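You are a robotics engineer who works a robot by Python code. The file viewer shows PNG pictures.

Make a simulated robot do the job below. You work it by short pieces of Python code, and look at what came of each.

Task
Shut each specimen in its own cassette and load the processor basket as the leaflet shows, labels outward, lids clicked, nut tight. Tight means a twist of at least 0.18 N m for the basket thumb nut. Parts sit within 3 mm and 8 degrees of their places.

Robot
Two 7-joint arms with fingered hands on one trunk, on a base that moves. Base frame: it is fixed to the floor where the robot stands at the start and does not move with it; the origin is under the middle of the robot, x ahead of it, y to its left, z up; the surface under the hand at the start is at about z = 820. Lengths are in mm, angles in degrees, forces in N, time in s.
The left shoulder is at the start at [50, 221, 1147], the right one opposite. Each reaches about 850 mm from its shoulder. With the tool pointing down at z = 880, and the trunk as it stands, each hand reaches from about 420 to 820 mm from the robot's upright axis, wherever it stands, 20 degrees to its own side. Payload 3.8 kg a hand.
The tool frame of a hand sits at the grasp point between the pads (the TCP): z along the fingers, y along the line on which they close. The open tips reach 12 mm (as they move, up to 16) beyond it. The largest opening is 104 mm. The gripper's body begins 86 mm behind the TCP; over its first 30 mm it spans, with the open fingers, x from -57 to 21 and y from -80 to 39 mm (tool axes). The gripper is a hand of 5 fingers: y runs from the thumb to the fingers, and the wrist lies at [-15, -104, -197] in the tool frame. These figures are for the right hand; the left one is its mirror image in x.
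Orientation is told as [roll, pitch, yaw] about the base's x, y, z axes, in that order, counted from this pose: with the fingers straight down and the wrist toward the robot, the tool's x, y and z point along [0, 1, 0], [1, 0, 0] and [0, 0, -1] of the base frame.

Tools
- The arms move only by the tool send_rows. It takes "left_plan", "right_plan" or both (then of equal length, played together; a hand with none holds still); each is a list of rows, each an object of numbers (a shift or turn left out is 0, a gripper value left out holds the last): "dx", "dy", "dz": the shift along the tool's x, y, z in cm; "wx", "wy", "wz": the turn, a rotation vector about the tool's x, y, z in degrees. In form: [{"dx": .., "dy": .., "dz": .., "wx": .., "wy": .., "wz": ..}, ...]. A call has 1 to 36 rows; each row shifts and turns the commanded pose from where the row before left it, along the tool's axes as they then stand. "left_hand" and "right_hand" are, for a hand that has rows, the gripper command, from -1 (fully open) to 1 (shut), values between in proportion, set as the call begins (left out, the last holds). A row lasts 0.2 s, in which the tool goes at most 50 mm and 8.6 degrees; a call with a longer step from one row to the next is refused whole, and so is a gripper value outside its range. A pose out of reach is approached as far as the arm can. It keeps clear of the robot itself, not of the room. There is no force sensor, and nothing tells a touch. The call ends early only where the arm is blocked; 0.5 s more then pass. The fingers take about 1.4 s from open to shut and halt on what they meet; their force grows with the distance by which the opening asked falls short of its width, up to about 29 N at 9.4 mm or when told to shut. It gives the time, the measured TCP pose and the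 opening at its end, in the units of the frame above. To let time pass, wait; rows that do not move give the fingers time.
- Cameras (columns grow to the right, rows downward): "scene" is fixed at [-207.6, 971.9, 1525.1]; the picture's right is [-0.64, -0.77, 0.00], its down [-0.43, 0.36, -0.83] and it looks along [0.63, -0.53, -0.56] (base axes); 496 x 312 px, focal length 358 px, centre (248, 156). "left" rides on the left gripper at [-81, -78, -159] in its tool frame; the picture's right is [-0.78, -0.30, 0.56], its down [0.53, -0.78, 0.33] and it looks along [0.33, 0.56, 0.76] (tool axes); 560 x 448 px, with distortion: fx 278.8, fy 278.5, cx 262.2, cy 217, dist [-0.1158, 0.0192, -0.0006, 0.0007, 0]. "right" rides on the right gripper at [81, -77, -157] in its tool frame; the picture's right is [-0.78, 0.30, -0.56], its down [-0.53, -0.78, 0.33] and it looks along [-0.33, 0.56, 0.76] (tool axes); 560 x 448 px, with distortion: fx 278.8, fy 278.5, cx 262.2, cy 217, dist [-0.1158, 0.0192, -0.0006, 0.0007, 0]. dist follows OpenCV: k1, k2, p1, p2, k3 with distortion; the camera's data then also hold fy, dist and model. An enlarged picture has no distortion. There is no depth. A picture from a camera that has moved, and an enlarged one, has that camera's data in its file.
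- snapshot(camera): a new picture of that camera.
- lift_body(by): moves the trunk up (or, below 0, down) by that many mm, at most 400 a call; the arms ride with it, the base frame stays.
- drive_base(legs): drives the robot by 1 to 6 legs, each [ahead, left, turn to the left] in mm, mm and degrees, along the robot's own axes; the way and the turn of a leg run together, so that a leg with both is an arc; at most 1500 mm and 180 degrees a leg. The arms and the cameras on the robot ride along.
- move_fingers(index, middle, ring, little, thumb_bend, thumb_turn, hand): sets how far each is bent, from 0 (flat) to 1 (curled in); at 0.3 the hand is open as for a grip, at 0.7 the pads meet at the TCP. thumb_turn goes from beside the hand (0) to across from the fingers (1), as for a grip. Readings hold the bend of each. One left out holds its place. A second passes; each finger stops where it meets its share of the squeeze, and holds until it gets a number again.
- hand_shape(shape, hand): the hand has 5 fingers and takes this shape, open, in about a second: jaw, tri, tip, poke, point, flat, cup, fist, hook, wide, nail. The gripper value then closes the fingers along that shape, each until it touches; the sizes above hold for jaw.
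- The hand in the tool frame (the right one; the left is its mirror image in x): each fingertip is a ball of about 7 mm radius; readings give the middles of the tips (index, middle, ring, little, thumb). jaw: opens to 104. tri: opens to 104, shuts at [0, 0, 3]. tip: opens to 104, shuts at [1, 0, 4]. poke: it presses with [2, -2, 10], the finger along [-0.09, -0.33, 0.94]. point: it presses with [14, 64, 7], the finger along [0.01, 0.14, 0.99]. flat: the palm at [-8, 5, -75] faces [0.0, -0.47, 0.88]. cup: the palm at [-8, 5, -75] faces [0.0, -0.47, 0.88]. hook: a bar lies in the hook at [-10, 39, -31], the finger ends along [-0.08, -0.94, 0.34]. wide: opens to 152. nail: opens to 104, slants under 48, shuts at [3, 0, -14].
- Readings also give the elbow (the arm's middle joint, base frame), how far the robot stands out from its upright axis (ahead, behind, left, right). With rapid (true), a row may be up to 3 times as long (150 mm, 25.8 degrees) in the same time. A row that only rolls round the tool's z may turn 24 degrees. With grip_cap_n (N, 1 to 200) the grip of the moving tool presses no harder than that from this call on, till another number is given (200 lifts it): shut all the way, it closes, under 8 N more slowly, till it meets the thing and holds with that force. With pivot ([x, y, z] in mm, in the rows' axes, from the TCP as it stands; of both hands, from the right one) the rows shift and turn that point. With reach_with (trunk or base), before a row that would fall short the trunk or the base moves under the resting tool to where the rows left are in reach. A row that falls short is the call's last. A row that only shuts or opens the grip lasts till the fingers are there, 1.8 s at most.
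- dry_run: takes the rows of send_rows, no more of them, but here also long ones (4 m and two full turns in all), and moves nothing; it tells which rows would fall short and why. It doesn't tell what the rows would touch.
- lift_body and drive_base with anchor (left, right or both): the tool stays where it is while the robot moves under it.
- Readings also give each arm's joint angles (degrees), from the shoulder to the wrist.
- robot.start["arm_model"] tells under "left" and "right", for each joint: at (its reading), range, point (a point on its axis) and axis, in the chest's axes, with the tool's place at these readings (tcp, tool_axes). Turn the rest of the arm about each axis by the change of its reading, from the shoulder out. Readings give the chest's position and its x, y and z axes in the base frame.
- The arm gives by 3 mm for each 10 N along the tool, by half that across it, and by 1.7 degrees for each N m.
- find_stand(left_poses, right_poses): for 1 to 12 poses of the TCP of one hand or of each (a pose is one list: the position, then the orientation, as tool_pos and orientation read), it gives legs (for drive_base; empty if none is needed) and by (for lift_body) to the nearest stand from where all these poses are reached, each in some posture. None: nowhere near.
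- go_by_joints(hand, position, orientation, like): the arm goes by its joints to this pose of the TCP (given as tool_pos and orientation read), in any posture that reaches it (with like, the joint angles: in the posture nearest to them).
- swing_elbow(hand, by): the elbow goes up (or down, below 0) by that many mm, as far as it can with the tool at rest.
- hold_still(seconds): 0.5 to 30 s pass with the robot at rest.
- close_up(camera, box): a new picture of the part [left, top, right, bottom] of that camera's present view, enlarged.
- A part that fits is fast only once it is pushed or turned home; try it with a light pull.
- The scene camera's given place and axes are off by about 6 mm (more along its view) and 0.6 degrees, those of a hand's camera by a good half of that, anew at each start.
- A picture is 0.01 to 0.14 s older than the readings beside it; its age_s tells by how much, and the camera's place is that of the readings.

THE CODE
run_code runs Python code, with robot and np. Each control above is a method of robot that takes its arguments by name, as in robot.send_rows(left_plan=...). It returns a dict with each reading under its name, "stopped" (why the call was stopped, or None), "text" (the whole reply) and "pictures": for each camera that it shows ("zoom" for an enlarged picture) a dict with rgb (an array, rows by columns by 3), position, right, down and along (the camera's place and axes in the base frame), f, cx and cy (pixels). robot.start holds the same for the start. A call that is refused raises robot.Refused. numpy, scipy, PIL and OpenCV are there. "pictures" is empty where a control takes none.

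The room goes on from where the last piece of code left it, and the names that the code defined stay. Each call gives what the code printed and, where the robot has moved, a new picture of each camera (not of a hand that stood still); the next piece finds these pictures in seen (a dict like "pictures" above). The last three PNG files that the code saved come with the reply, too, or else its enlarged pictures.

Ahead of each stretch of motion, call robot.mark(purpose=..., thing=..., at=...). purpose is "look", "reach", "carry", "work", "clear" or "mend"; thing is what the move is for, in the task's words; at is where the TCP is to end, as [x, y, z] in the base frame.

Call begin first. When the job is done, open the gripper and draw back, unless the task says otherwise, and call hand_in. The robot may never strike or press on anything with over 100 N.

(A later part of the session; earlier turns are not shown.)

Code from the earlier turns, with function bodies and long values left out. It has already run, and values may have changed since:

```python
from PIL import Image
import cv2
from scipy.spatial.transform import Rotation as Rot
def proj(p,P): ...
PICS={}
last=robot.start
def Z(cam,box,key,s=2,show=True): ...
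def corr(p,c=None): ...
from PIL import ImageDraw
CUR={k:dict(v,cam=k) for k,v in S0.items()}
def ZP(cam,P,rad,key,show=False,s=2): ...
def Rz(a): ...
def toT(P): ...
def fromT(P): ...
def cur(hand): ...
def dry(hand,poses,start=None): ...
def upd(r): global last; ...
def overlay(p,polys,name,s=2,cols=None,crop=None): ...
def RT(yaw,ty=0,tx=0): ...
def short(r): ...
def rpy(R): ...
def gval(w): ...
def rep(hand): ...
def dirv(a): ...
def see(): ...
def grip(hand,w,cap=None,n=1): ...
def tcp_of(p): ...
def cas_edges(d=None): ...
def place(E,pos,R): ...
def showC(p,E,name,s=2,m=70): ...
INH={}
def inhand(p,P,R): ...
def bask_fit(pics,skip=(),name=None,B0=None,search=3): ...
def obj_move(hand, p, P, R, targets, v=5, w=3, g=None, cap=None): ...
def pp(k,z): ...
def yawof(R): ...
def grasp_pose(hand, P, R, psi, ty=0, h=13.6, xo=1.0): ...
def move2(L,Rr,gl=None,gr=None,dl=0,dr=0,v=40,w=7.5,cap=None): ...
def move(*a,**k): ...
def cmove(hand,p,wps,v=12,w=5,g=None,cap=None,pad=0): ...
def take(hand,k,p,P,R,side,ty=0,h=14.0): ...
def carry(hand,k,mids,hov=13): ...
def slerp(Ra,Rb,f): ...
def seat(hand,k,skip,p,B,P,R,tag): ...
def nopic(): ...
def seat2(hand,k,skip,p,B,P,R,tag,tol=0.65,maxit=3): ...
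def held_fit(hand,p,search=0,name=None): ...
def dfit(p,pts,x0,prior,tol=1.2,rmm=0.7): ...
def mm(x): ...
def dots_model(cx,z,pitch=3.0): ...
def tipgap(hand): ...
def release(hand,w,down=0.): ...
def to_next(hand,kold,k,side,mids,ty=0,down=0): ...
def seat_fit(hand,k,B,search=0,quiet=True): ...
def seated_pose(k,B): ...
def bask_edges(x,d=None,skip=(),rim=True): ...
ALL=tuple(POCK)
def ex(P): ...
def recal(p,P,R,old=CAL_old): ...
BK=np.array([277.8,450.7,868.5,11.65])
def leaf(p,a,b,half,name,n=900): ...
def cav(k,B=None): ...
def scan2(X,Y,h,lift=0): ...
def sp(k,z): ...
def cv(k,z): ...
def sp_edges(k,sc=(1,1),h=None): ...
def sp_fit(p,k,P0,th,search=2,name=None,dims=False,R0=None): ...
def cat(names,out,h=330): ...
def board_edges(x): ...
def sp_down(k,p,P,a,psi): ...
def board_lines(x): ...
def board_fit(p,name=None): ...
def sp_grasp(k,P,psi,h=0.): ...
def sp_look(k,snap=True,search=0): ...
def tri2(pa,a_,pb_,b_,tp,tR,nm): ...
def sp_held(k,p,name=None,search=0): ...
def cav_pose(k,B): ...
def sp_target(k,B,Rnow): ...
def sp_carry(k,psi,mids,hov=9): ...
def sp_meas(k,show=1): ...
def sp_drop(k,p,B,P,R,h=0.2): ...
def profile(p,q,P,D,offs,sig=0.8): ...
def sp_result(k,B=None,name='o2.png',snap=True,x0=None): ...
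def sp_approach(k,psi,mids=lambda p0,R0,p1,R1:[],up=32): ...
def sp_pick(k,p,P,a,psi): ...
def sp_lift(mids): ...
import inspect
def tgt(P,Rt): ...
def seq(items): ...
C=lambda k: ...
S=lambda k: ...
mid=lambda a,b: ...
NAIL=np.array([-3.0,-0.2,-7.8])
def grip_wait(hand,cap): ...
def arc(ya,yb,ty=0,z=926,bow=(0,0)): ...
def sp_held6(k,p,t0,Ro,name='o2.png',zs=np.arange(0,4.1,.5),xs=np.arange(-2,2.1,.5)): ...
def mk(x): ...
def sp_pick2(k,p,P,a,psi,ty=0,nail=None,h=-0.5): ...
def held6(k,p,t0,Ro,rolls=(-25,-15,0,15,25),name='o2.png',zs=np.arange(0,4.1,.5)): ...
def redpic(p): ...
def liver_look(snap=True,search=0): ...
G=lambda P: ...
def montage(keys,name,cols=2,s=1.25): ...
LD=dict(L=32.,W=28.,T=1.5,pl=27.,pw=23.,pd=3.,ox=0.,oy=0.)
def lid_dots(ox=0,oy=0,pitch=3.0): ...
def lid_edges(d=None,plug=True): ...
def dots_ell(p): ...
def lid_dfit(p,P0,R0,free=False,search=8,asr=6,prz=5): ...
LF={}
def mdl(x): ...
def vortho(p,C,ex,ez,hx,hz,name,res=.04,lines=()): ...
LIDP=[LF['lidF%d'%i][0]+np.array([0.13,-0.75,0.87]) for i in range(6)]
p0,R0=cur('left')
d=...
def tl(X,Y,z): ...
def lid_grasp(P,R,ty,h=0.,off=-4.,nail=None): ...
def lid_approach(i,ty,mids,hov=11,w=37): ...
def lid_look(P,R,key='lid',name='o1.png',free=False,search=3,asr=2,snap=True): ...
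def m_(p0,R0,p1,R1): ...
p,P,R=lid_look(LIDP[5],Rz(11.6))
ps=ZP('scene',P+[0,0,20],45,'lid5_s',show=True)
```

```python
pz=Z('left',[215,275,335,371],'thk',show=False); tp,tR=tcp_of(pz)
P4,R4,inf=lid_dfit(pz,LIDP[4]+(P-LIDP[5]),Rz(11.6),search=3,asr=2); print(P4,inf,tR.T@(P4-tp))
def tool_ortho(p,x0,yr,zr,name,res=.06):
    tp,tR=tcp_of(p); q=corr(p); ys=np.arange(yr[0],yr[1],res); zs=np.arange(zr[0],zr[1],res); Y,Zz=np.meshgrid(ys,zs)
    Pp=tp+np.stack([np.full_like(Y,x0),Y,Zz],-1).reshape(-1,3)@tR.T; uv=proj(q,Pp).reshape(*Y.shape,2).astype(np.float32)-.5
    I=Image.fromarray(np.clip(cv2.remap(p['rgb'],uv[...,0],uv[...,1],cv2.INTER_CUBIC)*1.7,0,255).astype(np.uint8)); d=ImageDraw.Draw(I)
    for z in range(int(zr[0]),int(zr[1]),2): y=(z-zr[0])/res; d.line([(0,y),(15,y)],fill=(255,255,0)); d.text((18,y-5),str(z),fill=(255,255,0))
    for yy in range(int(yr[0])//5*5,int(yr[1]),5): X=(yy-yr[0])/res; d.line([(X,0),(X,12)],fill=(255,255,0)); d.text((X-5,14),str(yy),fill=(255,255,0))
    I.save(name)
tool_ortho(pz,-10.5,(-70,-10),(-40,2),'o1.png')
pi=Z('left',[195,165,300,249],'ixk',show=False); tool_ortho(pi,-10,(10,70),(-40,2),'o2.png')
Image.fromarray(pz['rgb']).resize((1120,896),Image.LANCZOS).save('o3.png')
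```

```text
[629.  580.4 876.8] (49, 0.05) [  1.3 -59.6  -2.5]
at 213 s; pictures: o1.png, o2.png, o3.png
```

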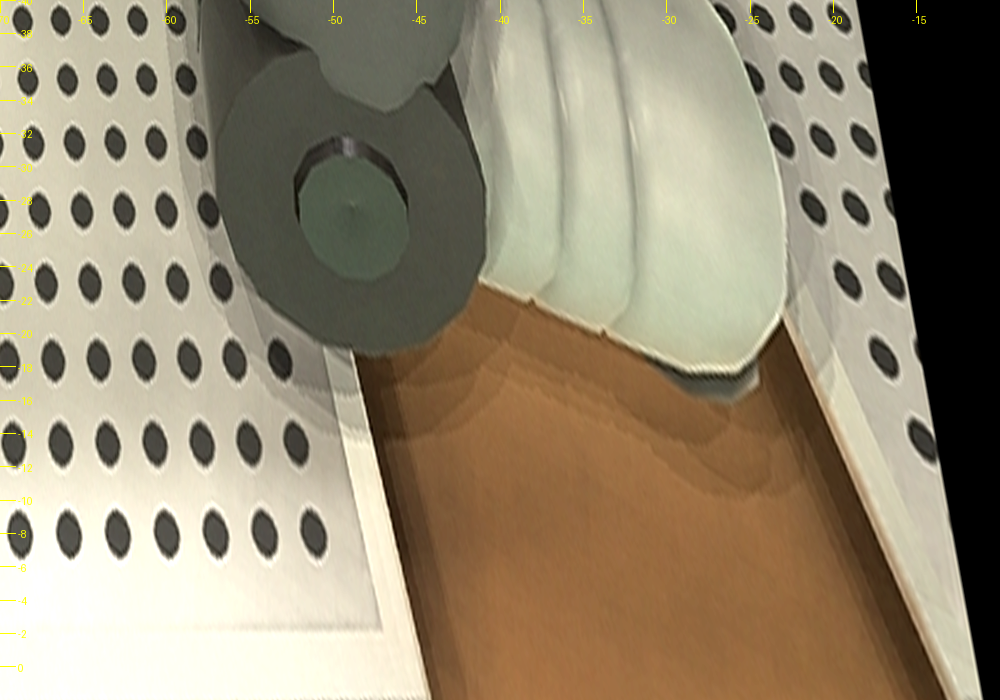

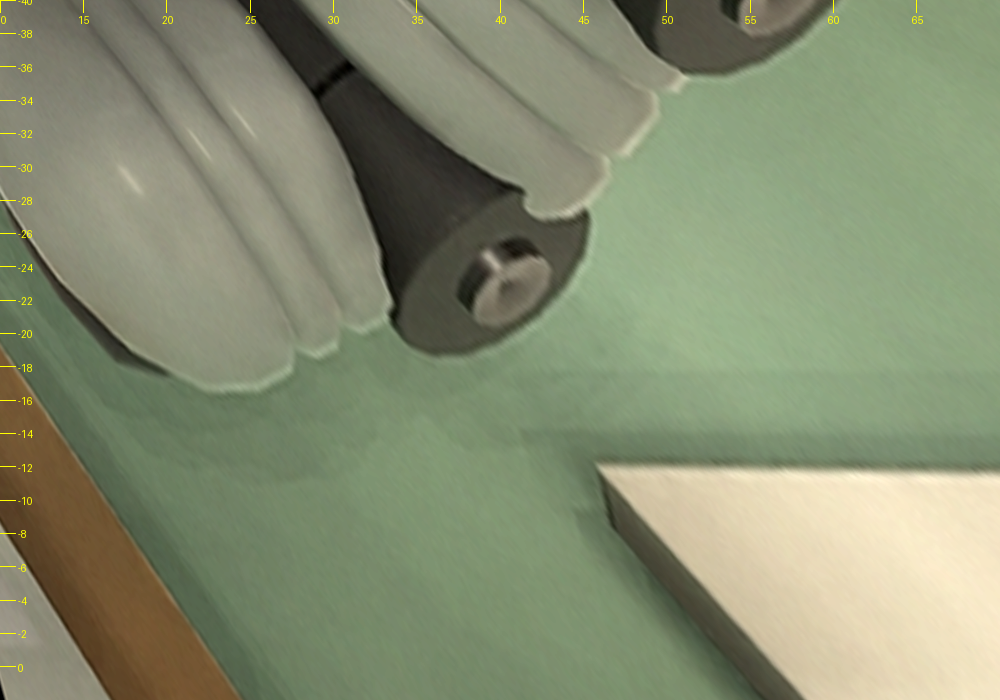

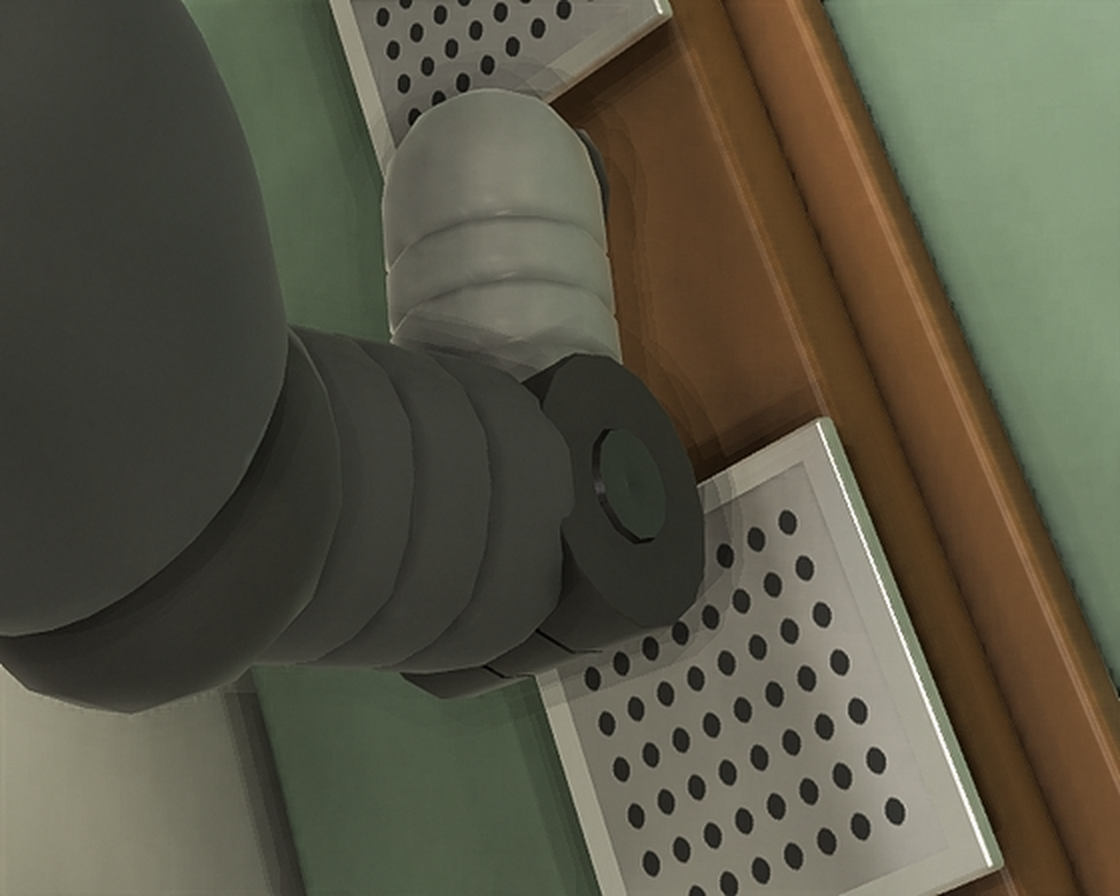

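```python
gp,gR=lid_grasp(P,R,12,h=0.,nail=[-2.7,-0.1,-7.8]); print(gp-tcp_of(p)[0])
cmove('left',p,[(gp+[0,0,5],gR),(gp,gR,3)],v=5)
p,P,R=lid_look(P,R); print('left to go',lid_grasp(P,R,12,nail=[-2.7,-.1,-7.8])[0]-tcp_of(p)[0])
pz=Z('left',[200,185,360,385],'lw',show=False); Image.fromarray(pz['rgb']).resize((pz['rgb'].shape[1]*2,pz['rgb'].shape[0]*2),Image.LANCZOS).save('o2.png')
```

```text
[ 0.7  1.8 -7.8]
rows 4
left pos [641.4, 524.8, 867.2] ori [11.7, 0.2, -78.6] open 37.1 tips [-2.3, 26.4, -13.4] [-1.7, -26.5, -14.9] q [91.7, 11.9, -99.0, 15.3, 131.3, -58.1, -79.3] elb [274.9, 676.4, 1108.7] t 216.7
lid [641.49, 523.93, 876.86] [-0.05, 0.1, 11.7] (56, 0.02) in tool [2.27, 0.62, -9.45]
left to go [ 0.7 -0.6 -0.9]
at 217 s; pictures: scene, left, o1.png, o2.png
```

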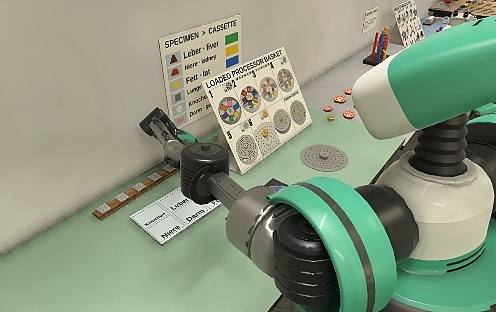

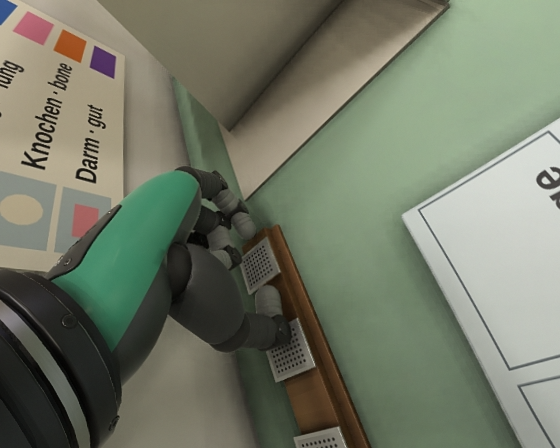

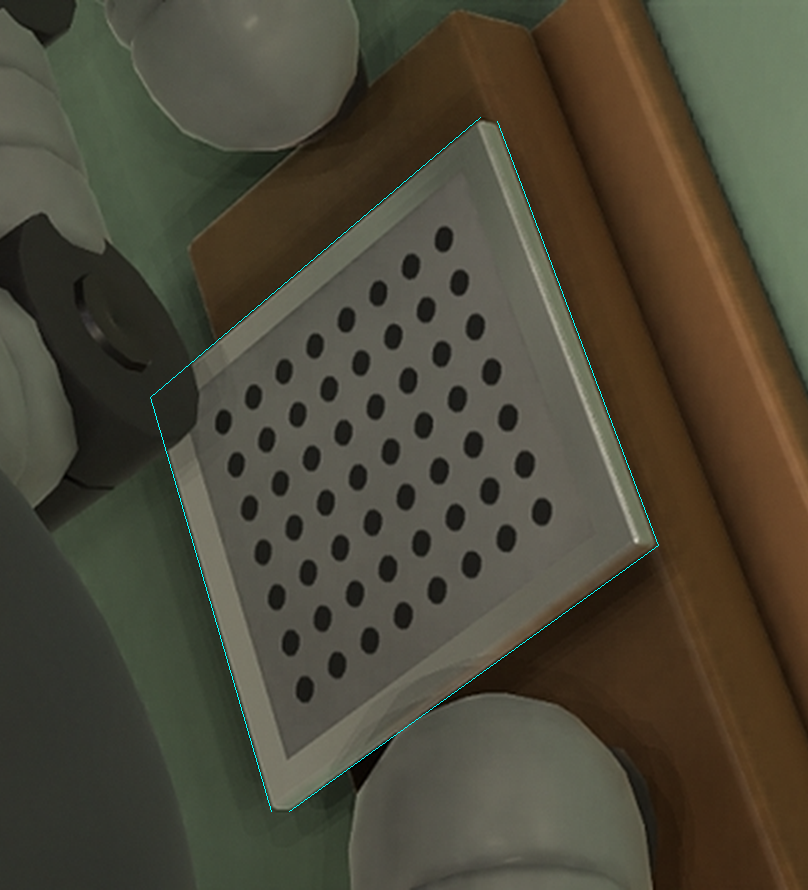

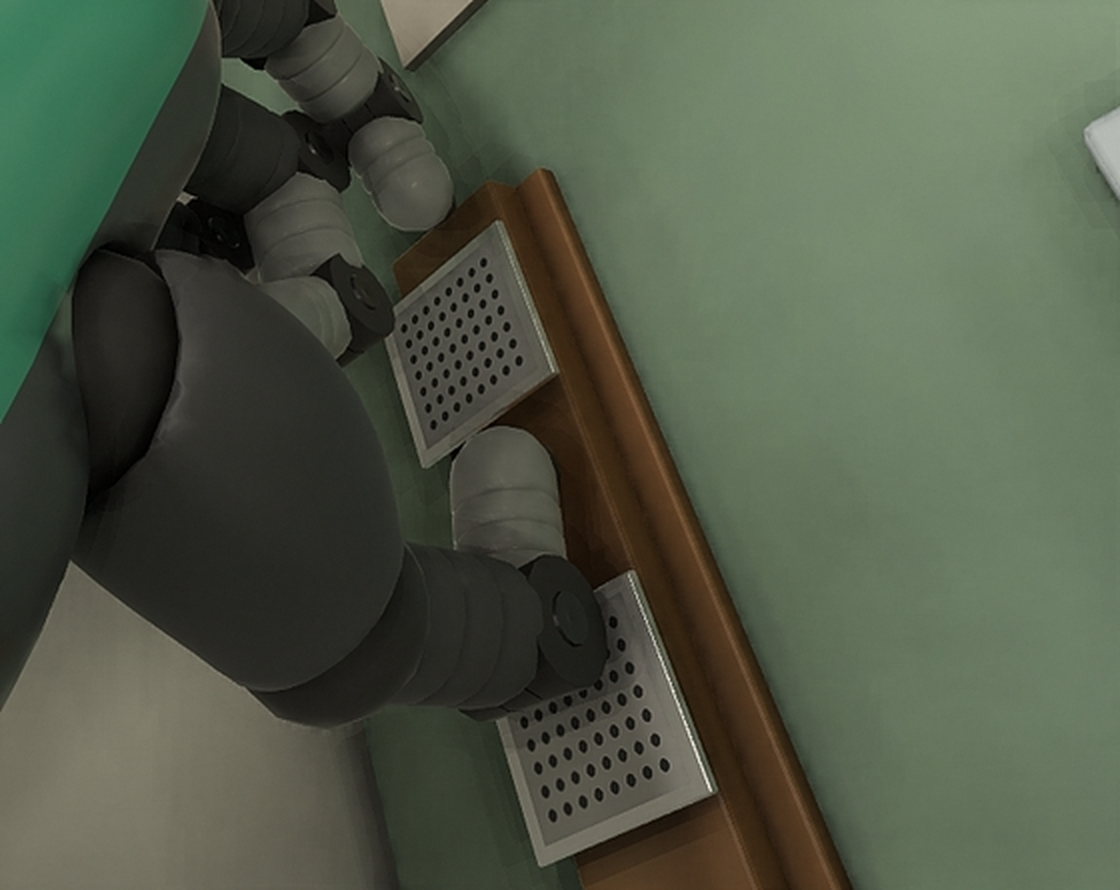

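```python
tp,tR=tcp_of(p)
cmove('left',p,[(tp+np.array([0.3,-0.3,-1.2]),tR)],v=3,g=1.0,cap=5,pad=5)
p,P,R=lid_look(P,R,free=True); print('gap',tipgap('left'))
pz=Z('left',[200,185,360,385],'lw',show=False); Image.fromarray(pz['rgb']).resize((pz['rgb'].shape[1]*2,pz['rgb'].shape[0]*2),Image.LANCZOS).save('o2.png')
pz=Z('left',[215,275,335,371],'thk',show=False); P4b,R4b,inf=lid_dfit(pz,P-58*dirv(-78.4),Rz(11.6),search=3,asr=2); print(R.T@(P4b-P),yawof(R4b),inf)
```

```text
rows 1
left pos [641.2, 524.5, 866.9] ori [11.7, 0.2, -78.6] open 21.1 tips [-3.7, 18.4, -13.3] [-2.9, -19.2, -14.4] q [92.0, 11.0, -102.4, 13.8, 135.2, -58.3, -80.3] elb [273.0, 672.7, 1110.2] t 218.4
lid [640.81, 524.02, 876.81] [-0.03, 0.0, 11.98] (50, 0.02) in tool [1.95, 0.04, -9.72]
gap 37.62459302105472
[ 0.9 57.6  0.1] 11.69651558988213 (53, 0.05)
at 218 s; pictures: scene, left, o1.png, o2.png
```

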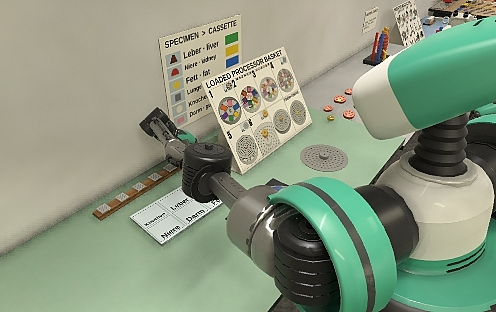

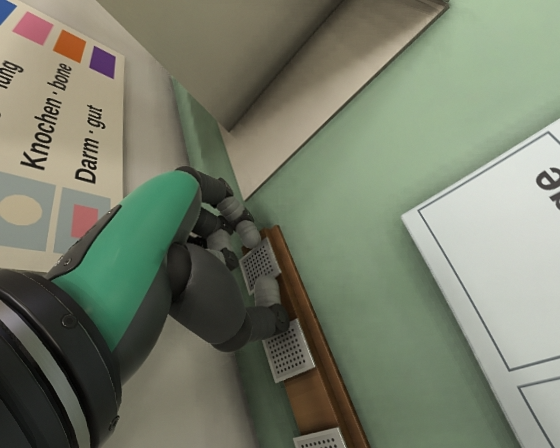

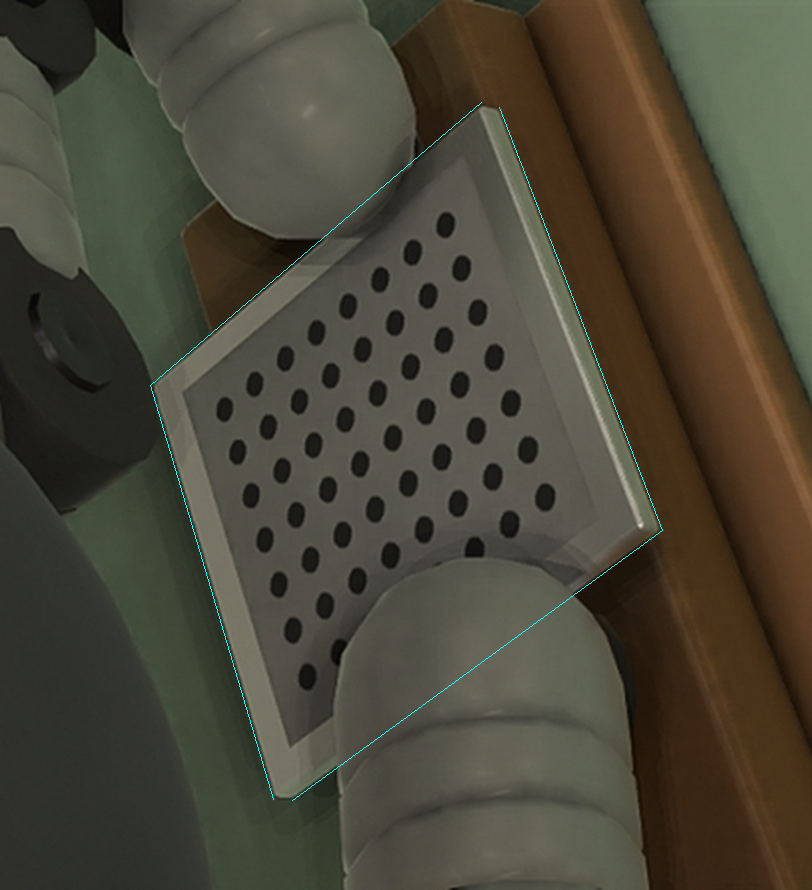

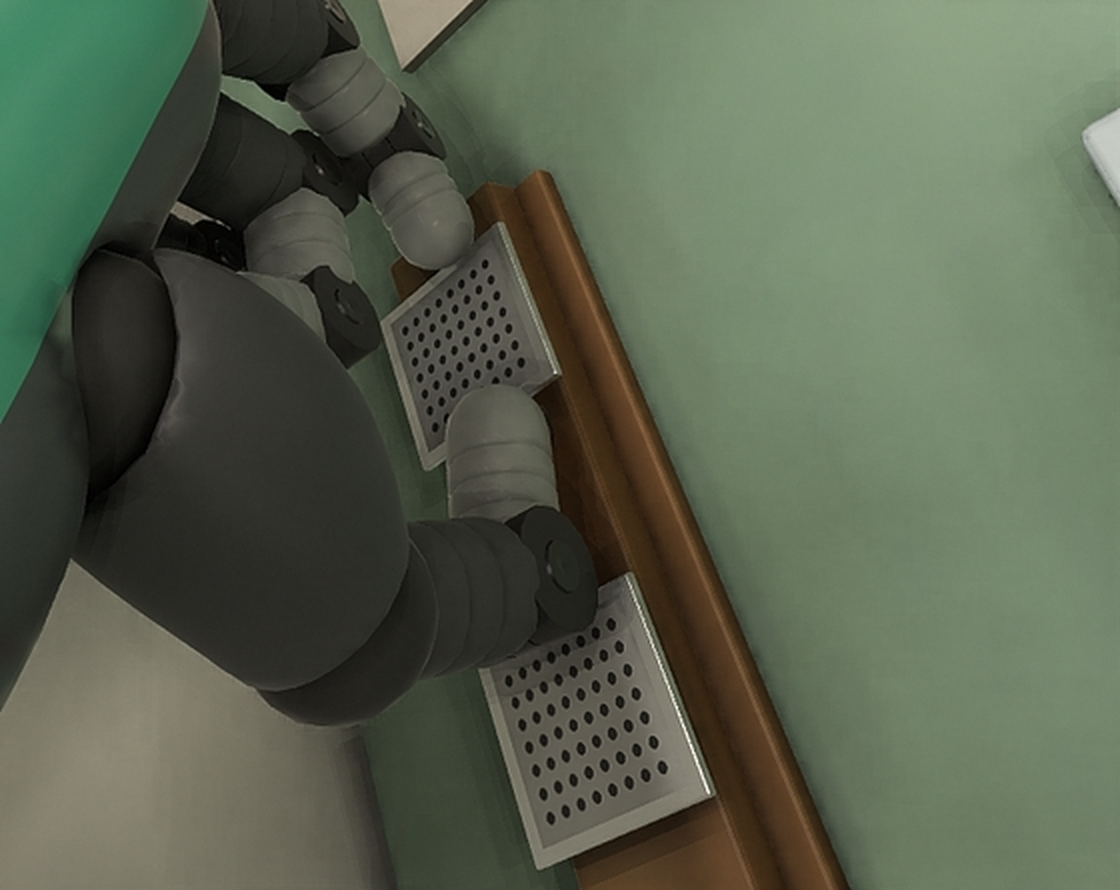

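```python
INH['left']=inhand(p,P,R); tp,tR=tcp_of(p)
Pc,Rc=cav_pose('pink',BK)
robot.mark(purpose='carry',thing='cassette lid',at=[float(v) for v in Pc+[0,0,3.6]-tR@INH['left'][0]])
cmove('left',p,[(tp+[0,0,14]-2*dirv(11.6),tR)],v=7)
def lid_held(name='o1.png',snap=True,search=1.4,asr=2):
    if snap: upd(robot.snapshot(camera='left'))
    tp,tR=tcp_of(CUR['left']); t,Ro=INH['left']; p,P,R=lid_look(tp+tR@t,tR@Ro,name=name,free=True,search=search,asr=asr,snap=False); INH['left']=inhand(p,P,R); return p,P,R
p,P,R=lid_held(); print(tipgap('left'))
```

```text
rows 4
left pos [640.1, 523.0, 879.8] ori [11.7, 0.3, -78.6] open 21.1 tips [-2.1, 17.4, -12.5] [-1.9, -19.5, -16.0] q [94.4, 15.6, -101.7, 22.8, 131.8, -56.7, -75.5] elb [278.2, 694.7, 1119.2] t 219.9
lid [640.3, 524.36, 889.81] [0.5, -7.65, 12.35] (51, 0.02) in tool [2.08, -0.35, -9.77]
37.06615707083754
at 220 s; pictures: scene, left, o1.png
```

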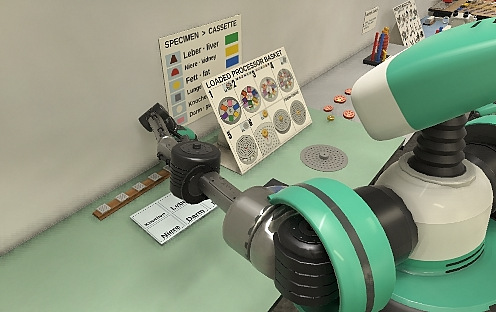

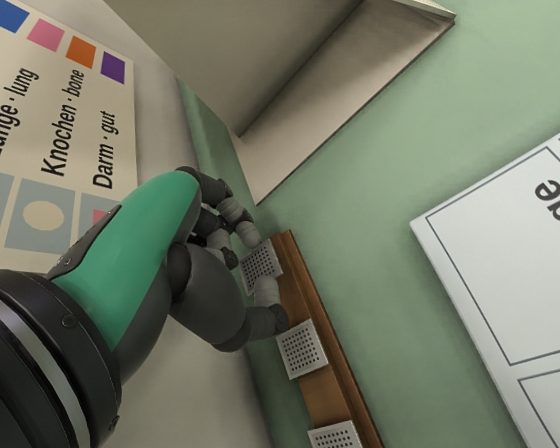

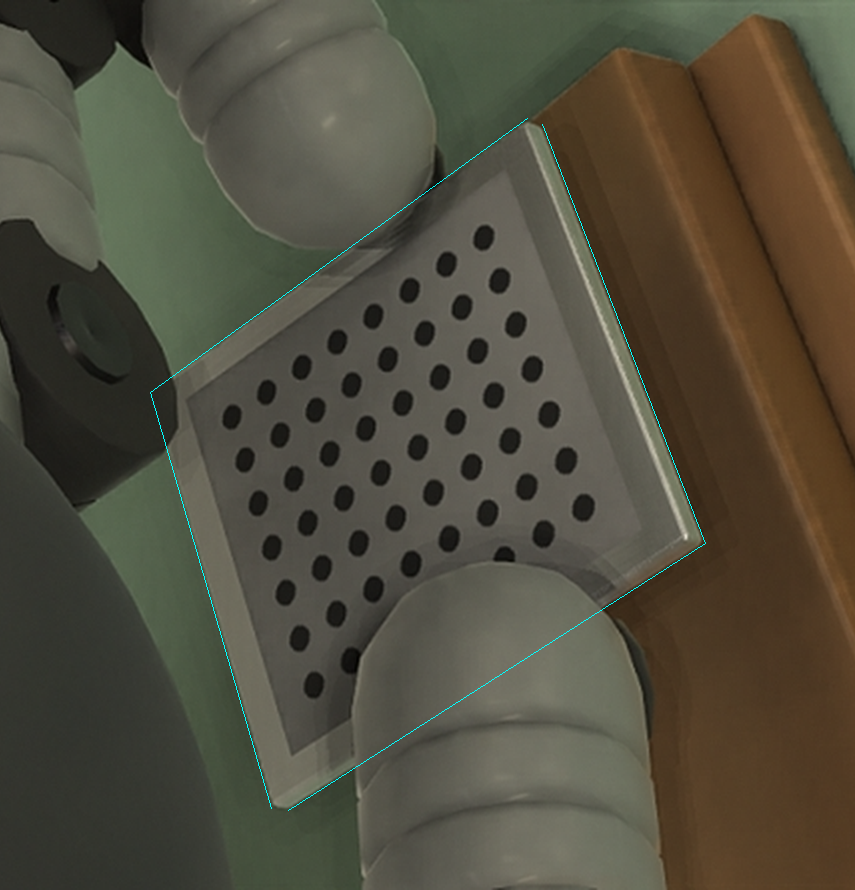

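```python
def lid_target(k,B,h=3.6,flip=False):
    P,R=cav_pose(k,B); return P+[0,0,h],R
def lid_carry(k,mids,hov=6.5,w=8.0):
    t,Ro=INH['left']; Pt,Rt=lid_target(k,BK); tR2=Rt@Ro.T; tp2=Pt-tR2@t; p0,R0=cur('left'); print('tool',rpy(tR2))
    robot.mark(purpose='carry',thing='cassette lid',at=[float(v) for v in tp2])
    move('left',mids(p0,R0,tp2,tR2)+[(tp2+[0,0,32],tR2),(tp2+[0,0,hov],tR2,16)],w=w)
def lid_meas(k,show=1,skip=None):
    upd(robot.snapshot(camera='left')); pb=ZP('left',BK[:3]+[0,0,10],64,'lb_'+k); p,P,R=lid_held(name=None,snap=False)
    B=bask_fit([pb,p],skip=ALL,name='o1.png' if show>1 else None); Pt,Rt=lid_target(k,B)
    print('rel to seat+2',np.round(Rt.T@(P-Pt),2).tolist(),np.round(Rot.from_matrix(Rt.T@R).as_euler('xyz',degrees=True),2).tolist())
    if show: showC(p,place(lid_edges(),P,R)+place(cas_edges(),*seated_pose(k,B)),'o2.png',m=40)
    return p,B,P,R
lid_carry('pink',lambda p0,R0,p1,R1:[(np.array(tl(700,402,908)),slerp(R0,R1,.1)),(np.array(tl(540,412,918)),slerp(R0,R1,.6))])
p,B,P,R=lid_meas('pink',2); print(tipgap('left'))
```

```text
tool [  4.   -0.6 -79.1]
rows 12 err [1.15, -1.52, -1.54] [-0.01, -0.16, 0.42]
left pos [321.1, 456.7, 878.9] ori [4.2, -0.6, -78.7] open 21.1 tips [-3.2, 17.4, -13.2] [-1.9, -20.1, -14.2] q [118.4, 46.9, -124.7, 121.8, 80.7, -29.4, 9.9] elb [227.5, 853.9, 1205.4] t 222.8
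lid [323.62, 456.63, 887.08] [-0.94, -0.3, 11.23] (52, 0.06) in tool [1.99, -0.31, -9.63]
basket [279.32, 449.55, 868.32, 11.82] (2122, 0.7695570216776626)
rel to seat+2 [0.62, -1.42, 3.45] [-0.94, -0.3, -0.56]
37.535849530815206
at 223 s; pictures: scene, left, o1.png, o2.png
```

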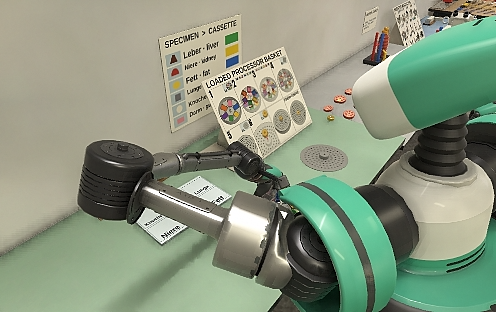

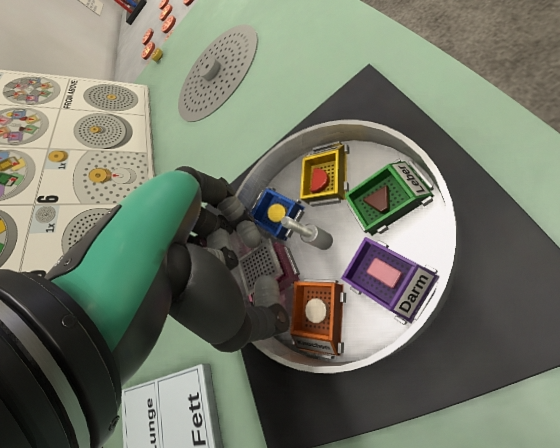

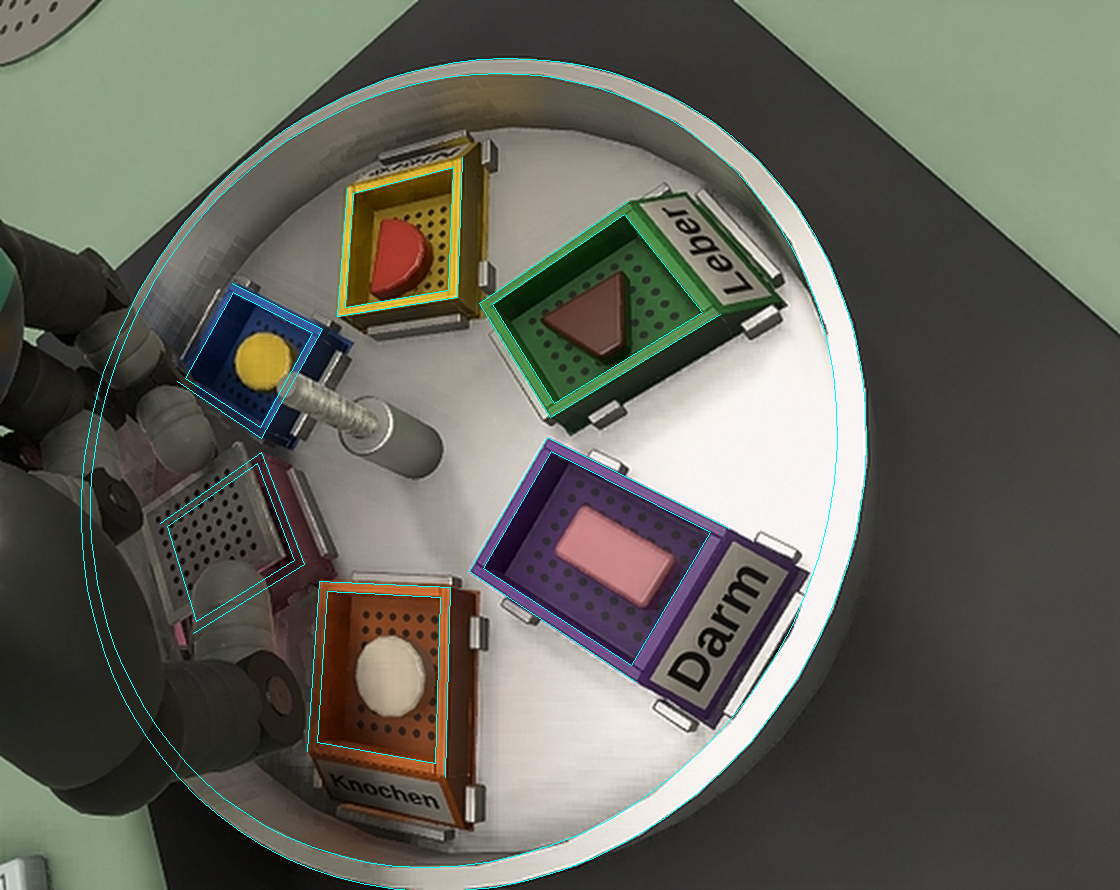

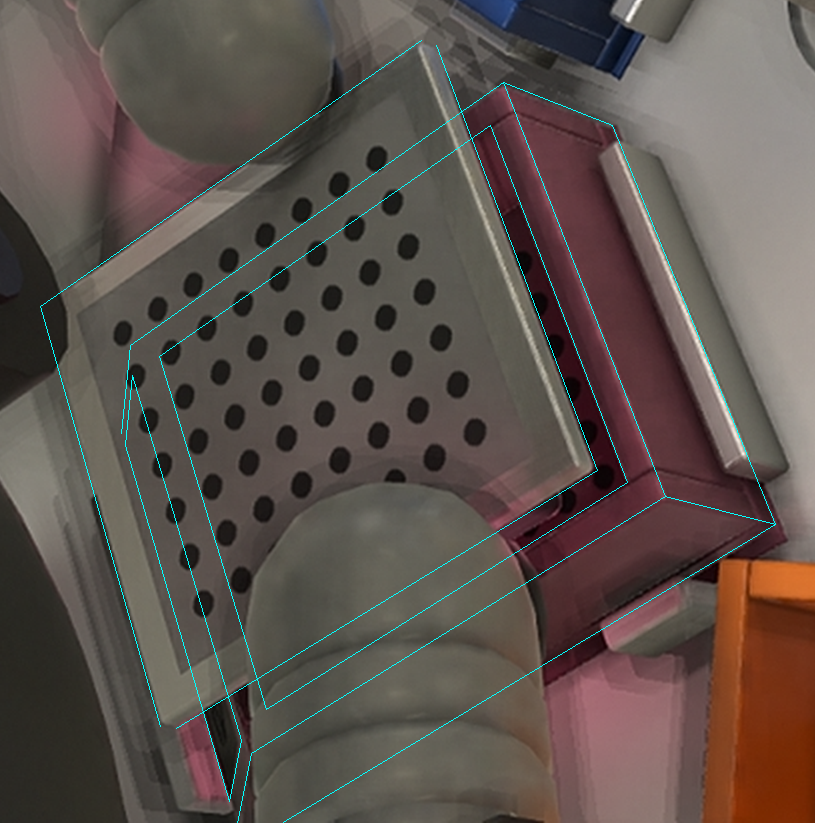

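```python
Pt,Rt=lid_target('pink',B)
obj_move('left',p,P,R,[(Pt+[0,0,1.5],Rt),(Pt+[0,0,-1.3],Rt,1.5)],v=2.5)
p,B,P,R=lid_meas('pink'); print(tipgap('left'))
```

```text
rows 4
left pos [320.0, 457.5, 875.1] ori [4.0, -0.2, -78.3] open 21.1 tips [-3.2, 17.4, -13.2] [-1.9, -20.1, -14.2] q [118.1, 46.9, -124.9, 121.9, 79.7, -29.6, 11.1] elb [228.8, 854.1, 1205.2] t 223.8
lid [319.24, 457.89, 883.83] [-0.46, 0.1, 11.51] (52, 0.04) in tool [2.03, -0.3, -9.64]
basket [276.36, 449.46, 868.49, 11.76] (2110, 0.7469194312796209)
rel to seat+2 [-0.5, 0.24, 0.02] [-0.46, 0.1, -0.22]
37.535849530815206
at 224 s; pictures: scene, left, o2.png
```

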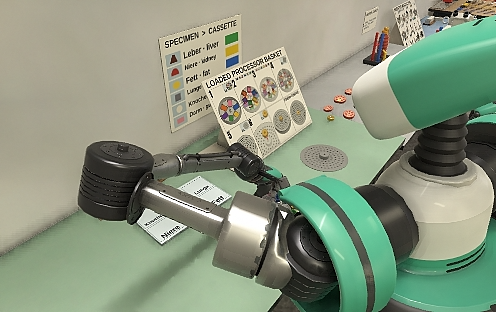

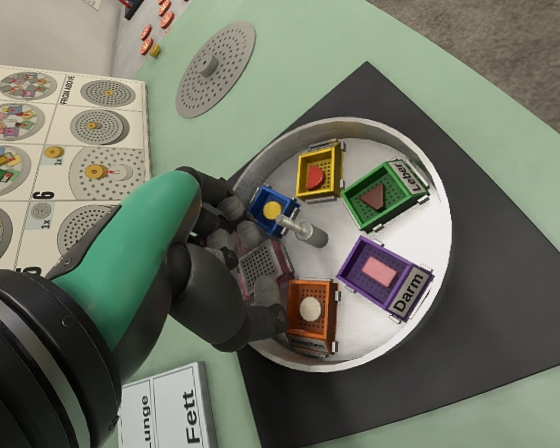

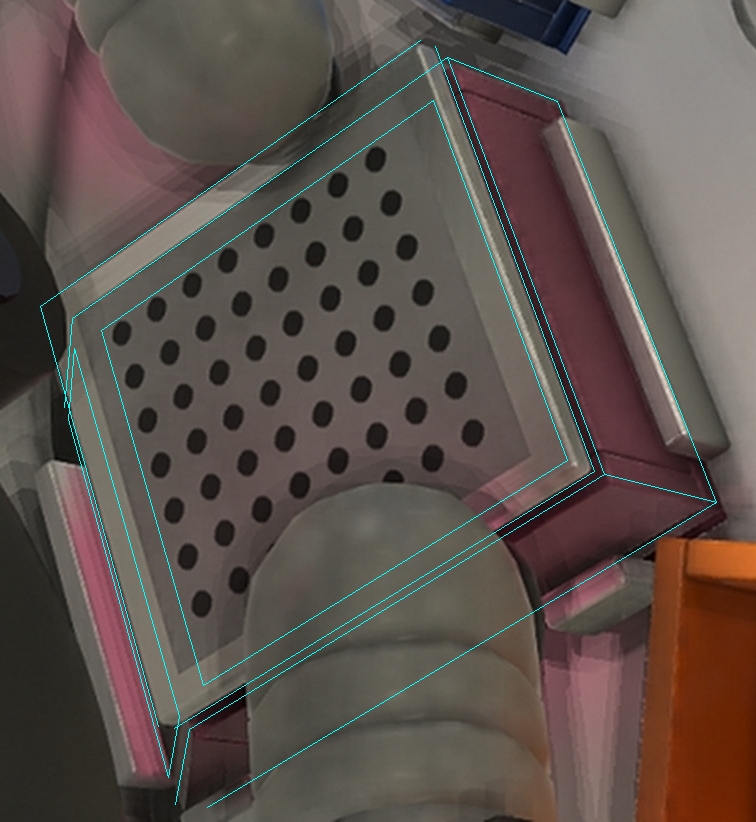

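```python
Pt,Rt=lid_target('pink',B)
obj_move('left',p,P,R,[(Pt+[0,0,-0.3],Rt),(Pt+[0,0,-1.6],Rt,1.2)],v=1.2)
p,B,P,R=lid_meas('pink'); print(tipgap('left'))
```

```text
rows 3
left pos [319.9, 459.4, 873.3] ori [4.1, 0.5, -78.2] open 21.2 tips [-3.2, 17.4, -13.2] [-1.9, -20.1, -14.2] q [118.0, 46.3, -124.8, 121.6, 79.8, -30.1, 11.1] elb [230.0, 853.0, 1208.9] t 224.8
lid [320.59, 459.81, 881.6] [0.31, -0.47, 11.53] (52, 0.04) in tool [1.99, -0.41, -9.92]
basket [277.2, 451.04, 867.52, 11.82] (2076, 0.7784200385356455)
rel to seat+2 [0.08, 0.42, -1.24] [0.31, -0.47, -0.26]
37.535849530815206
at 225 s; pictures: scene, o2.png
```

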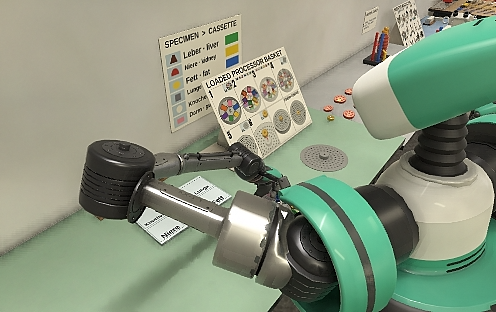

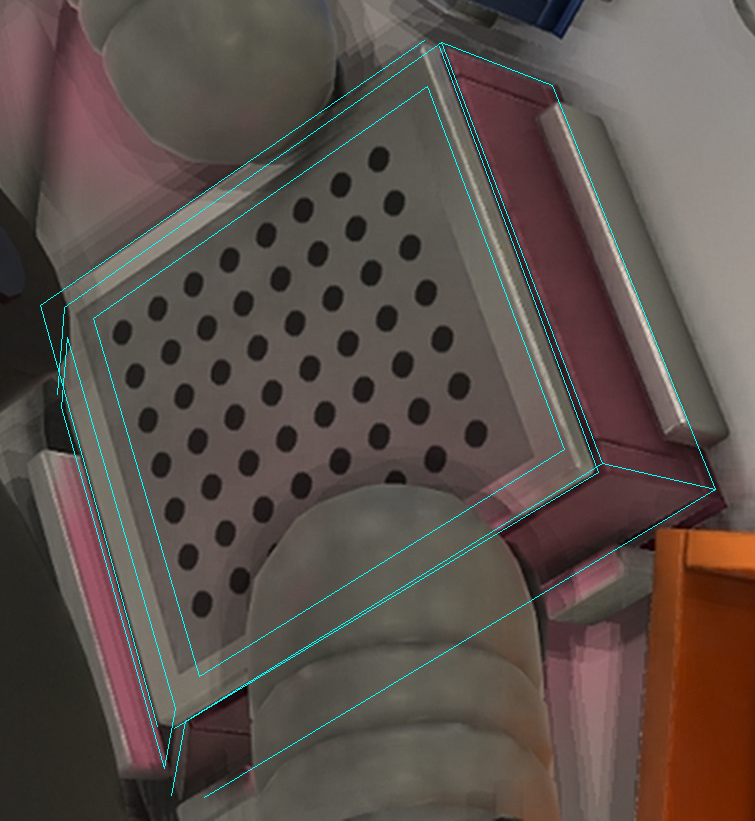

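```python
robot.mark(purpose='clear',thing='cassette lid',at=[float(v) for v in cur('left')[0]])
grip('left',34)
def lid_sit(k,B=None,name='o2.png',snap=True,cam='left'):
    if snap: upd(robot.snapshot(camera=cam))
    if B is None: B=bask_fit([ZP(cam,BK[:3]+[0,0,10],64,'lb_'+k)],skip=ALL)
    Pt,Rt=lid_target(k,B,1.6); p=ZP(cam,Pt,21,'ls_'+k); P,R,inf=lid_dfit(p,Pt,Rt,free=True,search=1.4,asr=2)
    e=Rt.T@(P-Pt); a=Rot.from_matrix(Rt.T@R).as_euler('xyz',degrees=True); print('LID',k,np.round(e,2).tolist(),np.round(a,2).tolist(),inf)
    if name: showC(p,place(lid_edges(),P,R)+place(cas_edges(),*seated_pose(k,B)),name,m=40)
    return e,a,B,p
e,a,B,p=lid_sit('pink')
Image.fromarray(p['rgb']).resize((1120,896),Image.LANCZOS).save('o1.png')
```

```text
left pos [319.5, 458.5, 872.6] ori [4.1, 0.5, -78.3] open 33.9 tips [-1.6, 24.6, -13.4] [-2.2, -25.9, -15.3] q [117.9, 46.3, -124.8, 121.5, 79.8, -30.1, 11.1] elb [229.8, 851.4, 1202.6] t 226.2
basket [277.28, 450.01, 867.9, 11.68] (1880, 0.8026595744680851)
LID pink [0.31, 0.81, -0.07] [-0.05, -0.02, 0.24] (56, 0.02)
at 226 s; pictures: scene, left, o2.png, o1.png
```

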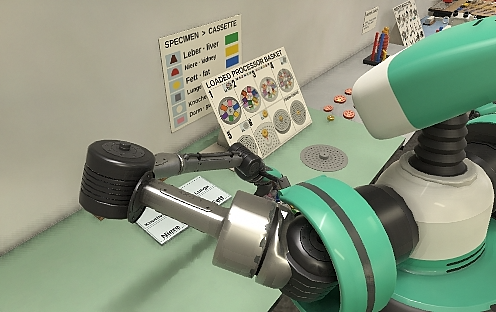

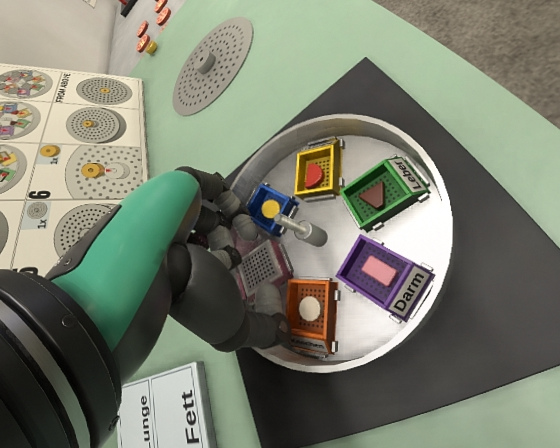

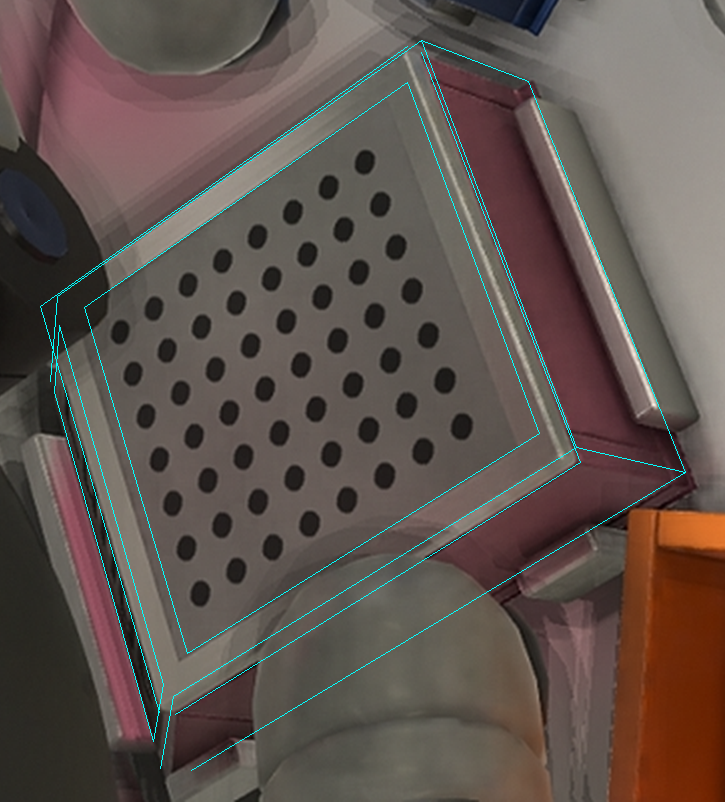

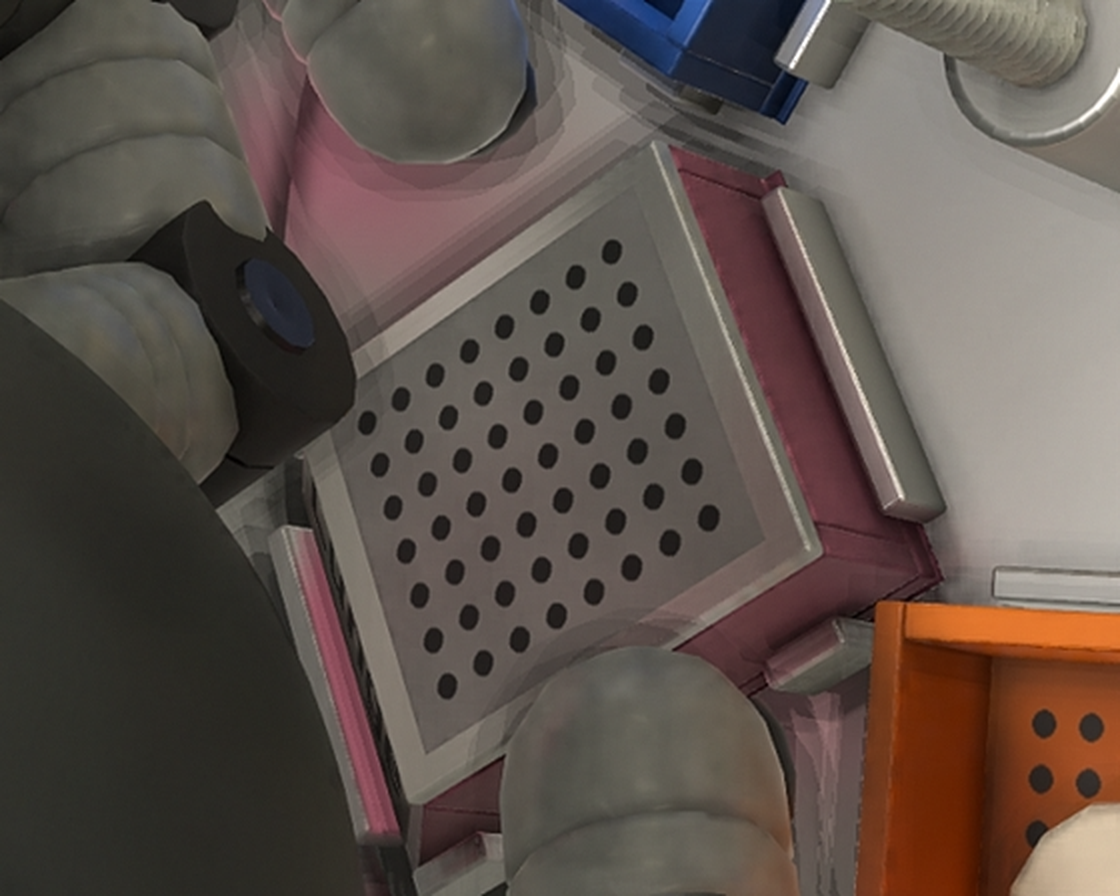

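```python
def lidcas_fit(k,B,p,P,R,name='o2.png'):
    # pose of the cassette (by its outer edges) relative to the lid seen at P,R
    Pc,Rc=seated_pose(k,B); return Pc,Rc
Pt,Rt=lid_target('pink',B,1.6); P=Pt+Rt@e; R=Rt@Rot.from_euler('xyz',a,degrees=True).as_matrix()
tp,tR=tcp_of(p); print('lid in tool',tR.T@(P-tp))
want=np.array([2.0,-0.3,-9.3]); q=P-tR@want; print(q-tp)
robot.mark(purpose='work',thing='cassette lid',at=[float(v) for v in q])
cmove('left',p,[(q,tR)],v=3)
p,P,R=lid_look(P,R,name=None,search=1.4)
```

```text
lid in tool [ 2.3 -1.  -9.8]
[0.1 0.8 0.5]
rows 1
left pos [319.5, 458.6, 872.6] ori [4.1, 0.5, -78.3] open 33.9 tips [-1.6, 24.6, -13.4] [-2.2, -24.2, -15.0] q [117.9, 46.3, -124.8, 121.5, 79.8, -30.1, 11.1] elb [229.8, 851.4, 1202.6] t 226.5
lid [320.74, 459.21, 881.2] [-0.05, -0.02, 11.9] (56, 0.02) in tool [2.18, -1.07, -9.85]
at 227 s; pictures: scene, 850_zoom.png
```

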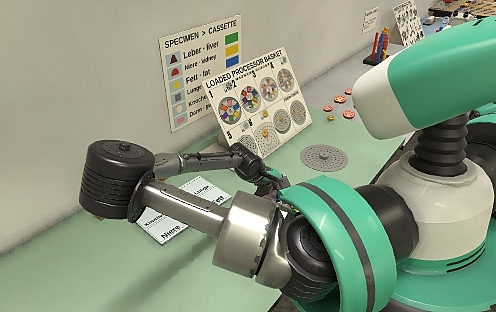

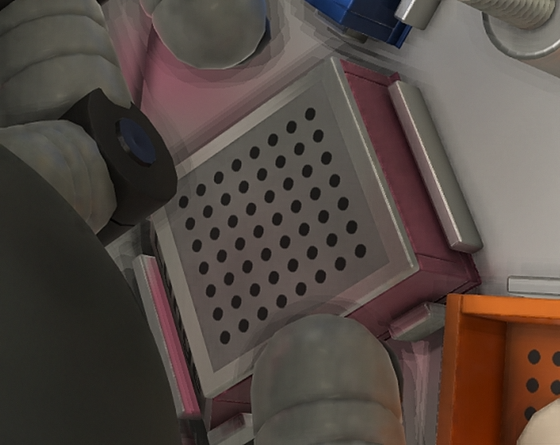

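```python
upd(robot.send_rows(left_plan=[dict(dx=0.)]*5,left_hand=1.0,grip_cap_n=5)); rep('left')
p,P,R=lid_look(P,R,name=None,search=1.4,free=True,key='t0'); INH['left']=inhand(p,P,R); tp,tR=tcp_of(p); print(tipgap('left'))
cmove('left',p,[(tp+[0,0,1.8],tR)],v=1.0,pad=1)
p,B,P,R=lid_meas('pink'); Image.fromarray(p['rgb']).resize((1120,896),Image.LANCZOS).save('o1.png')
```

```text
left pos [319.6, 458.6, 872.6] ori [4.1, 0.5, -78.3] open 22.2 tips [-2.7, 18.4, -12.8] [-2.2, -21.2, -14.7] q [118.0, 46.4, -124.8, 121.6, 79.9, -30.2, 11.1] elb [232.6, 854.0, 1206.1] t 228.5
lid [321.28, 459.67, 881.68] [-0.26, -0.01, 12.55] (52, 0.02) in tool [2.11, -0.03, -9.23]
39.64870741903196
rows 3
left pos [319.9, 459.6, 875.0] ori [4.1, 0.5, -78.3] open 22.1 tips [-2.7, 18.4, -12.8] [-2.2, -21.2, -14.7] q [118.1, 46.6, -124.7, 121.6, 80.4, -30.3, 10.6] elb [231.3, 853.9, 1204.8] t 229.4
lid [322.17, 459.22, 882.62] [-0.58, -0.07, 12.74] (52, 0.03) in tool [2.1, 0.05, -8.97]
basket [278.0, 450.17, 868.33, 11.73] (2068, 0.7645067698259188)
rel to seat+2 [0.89, 0.6, -1.02] [-0.58, -0.07, 1.04]
at 229 s; pictures: scene, left, o2.png, o1.png
```

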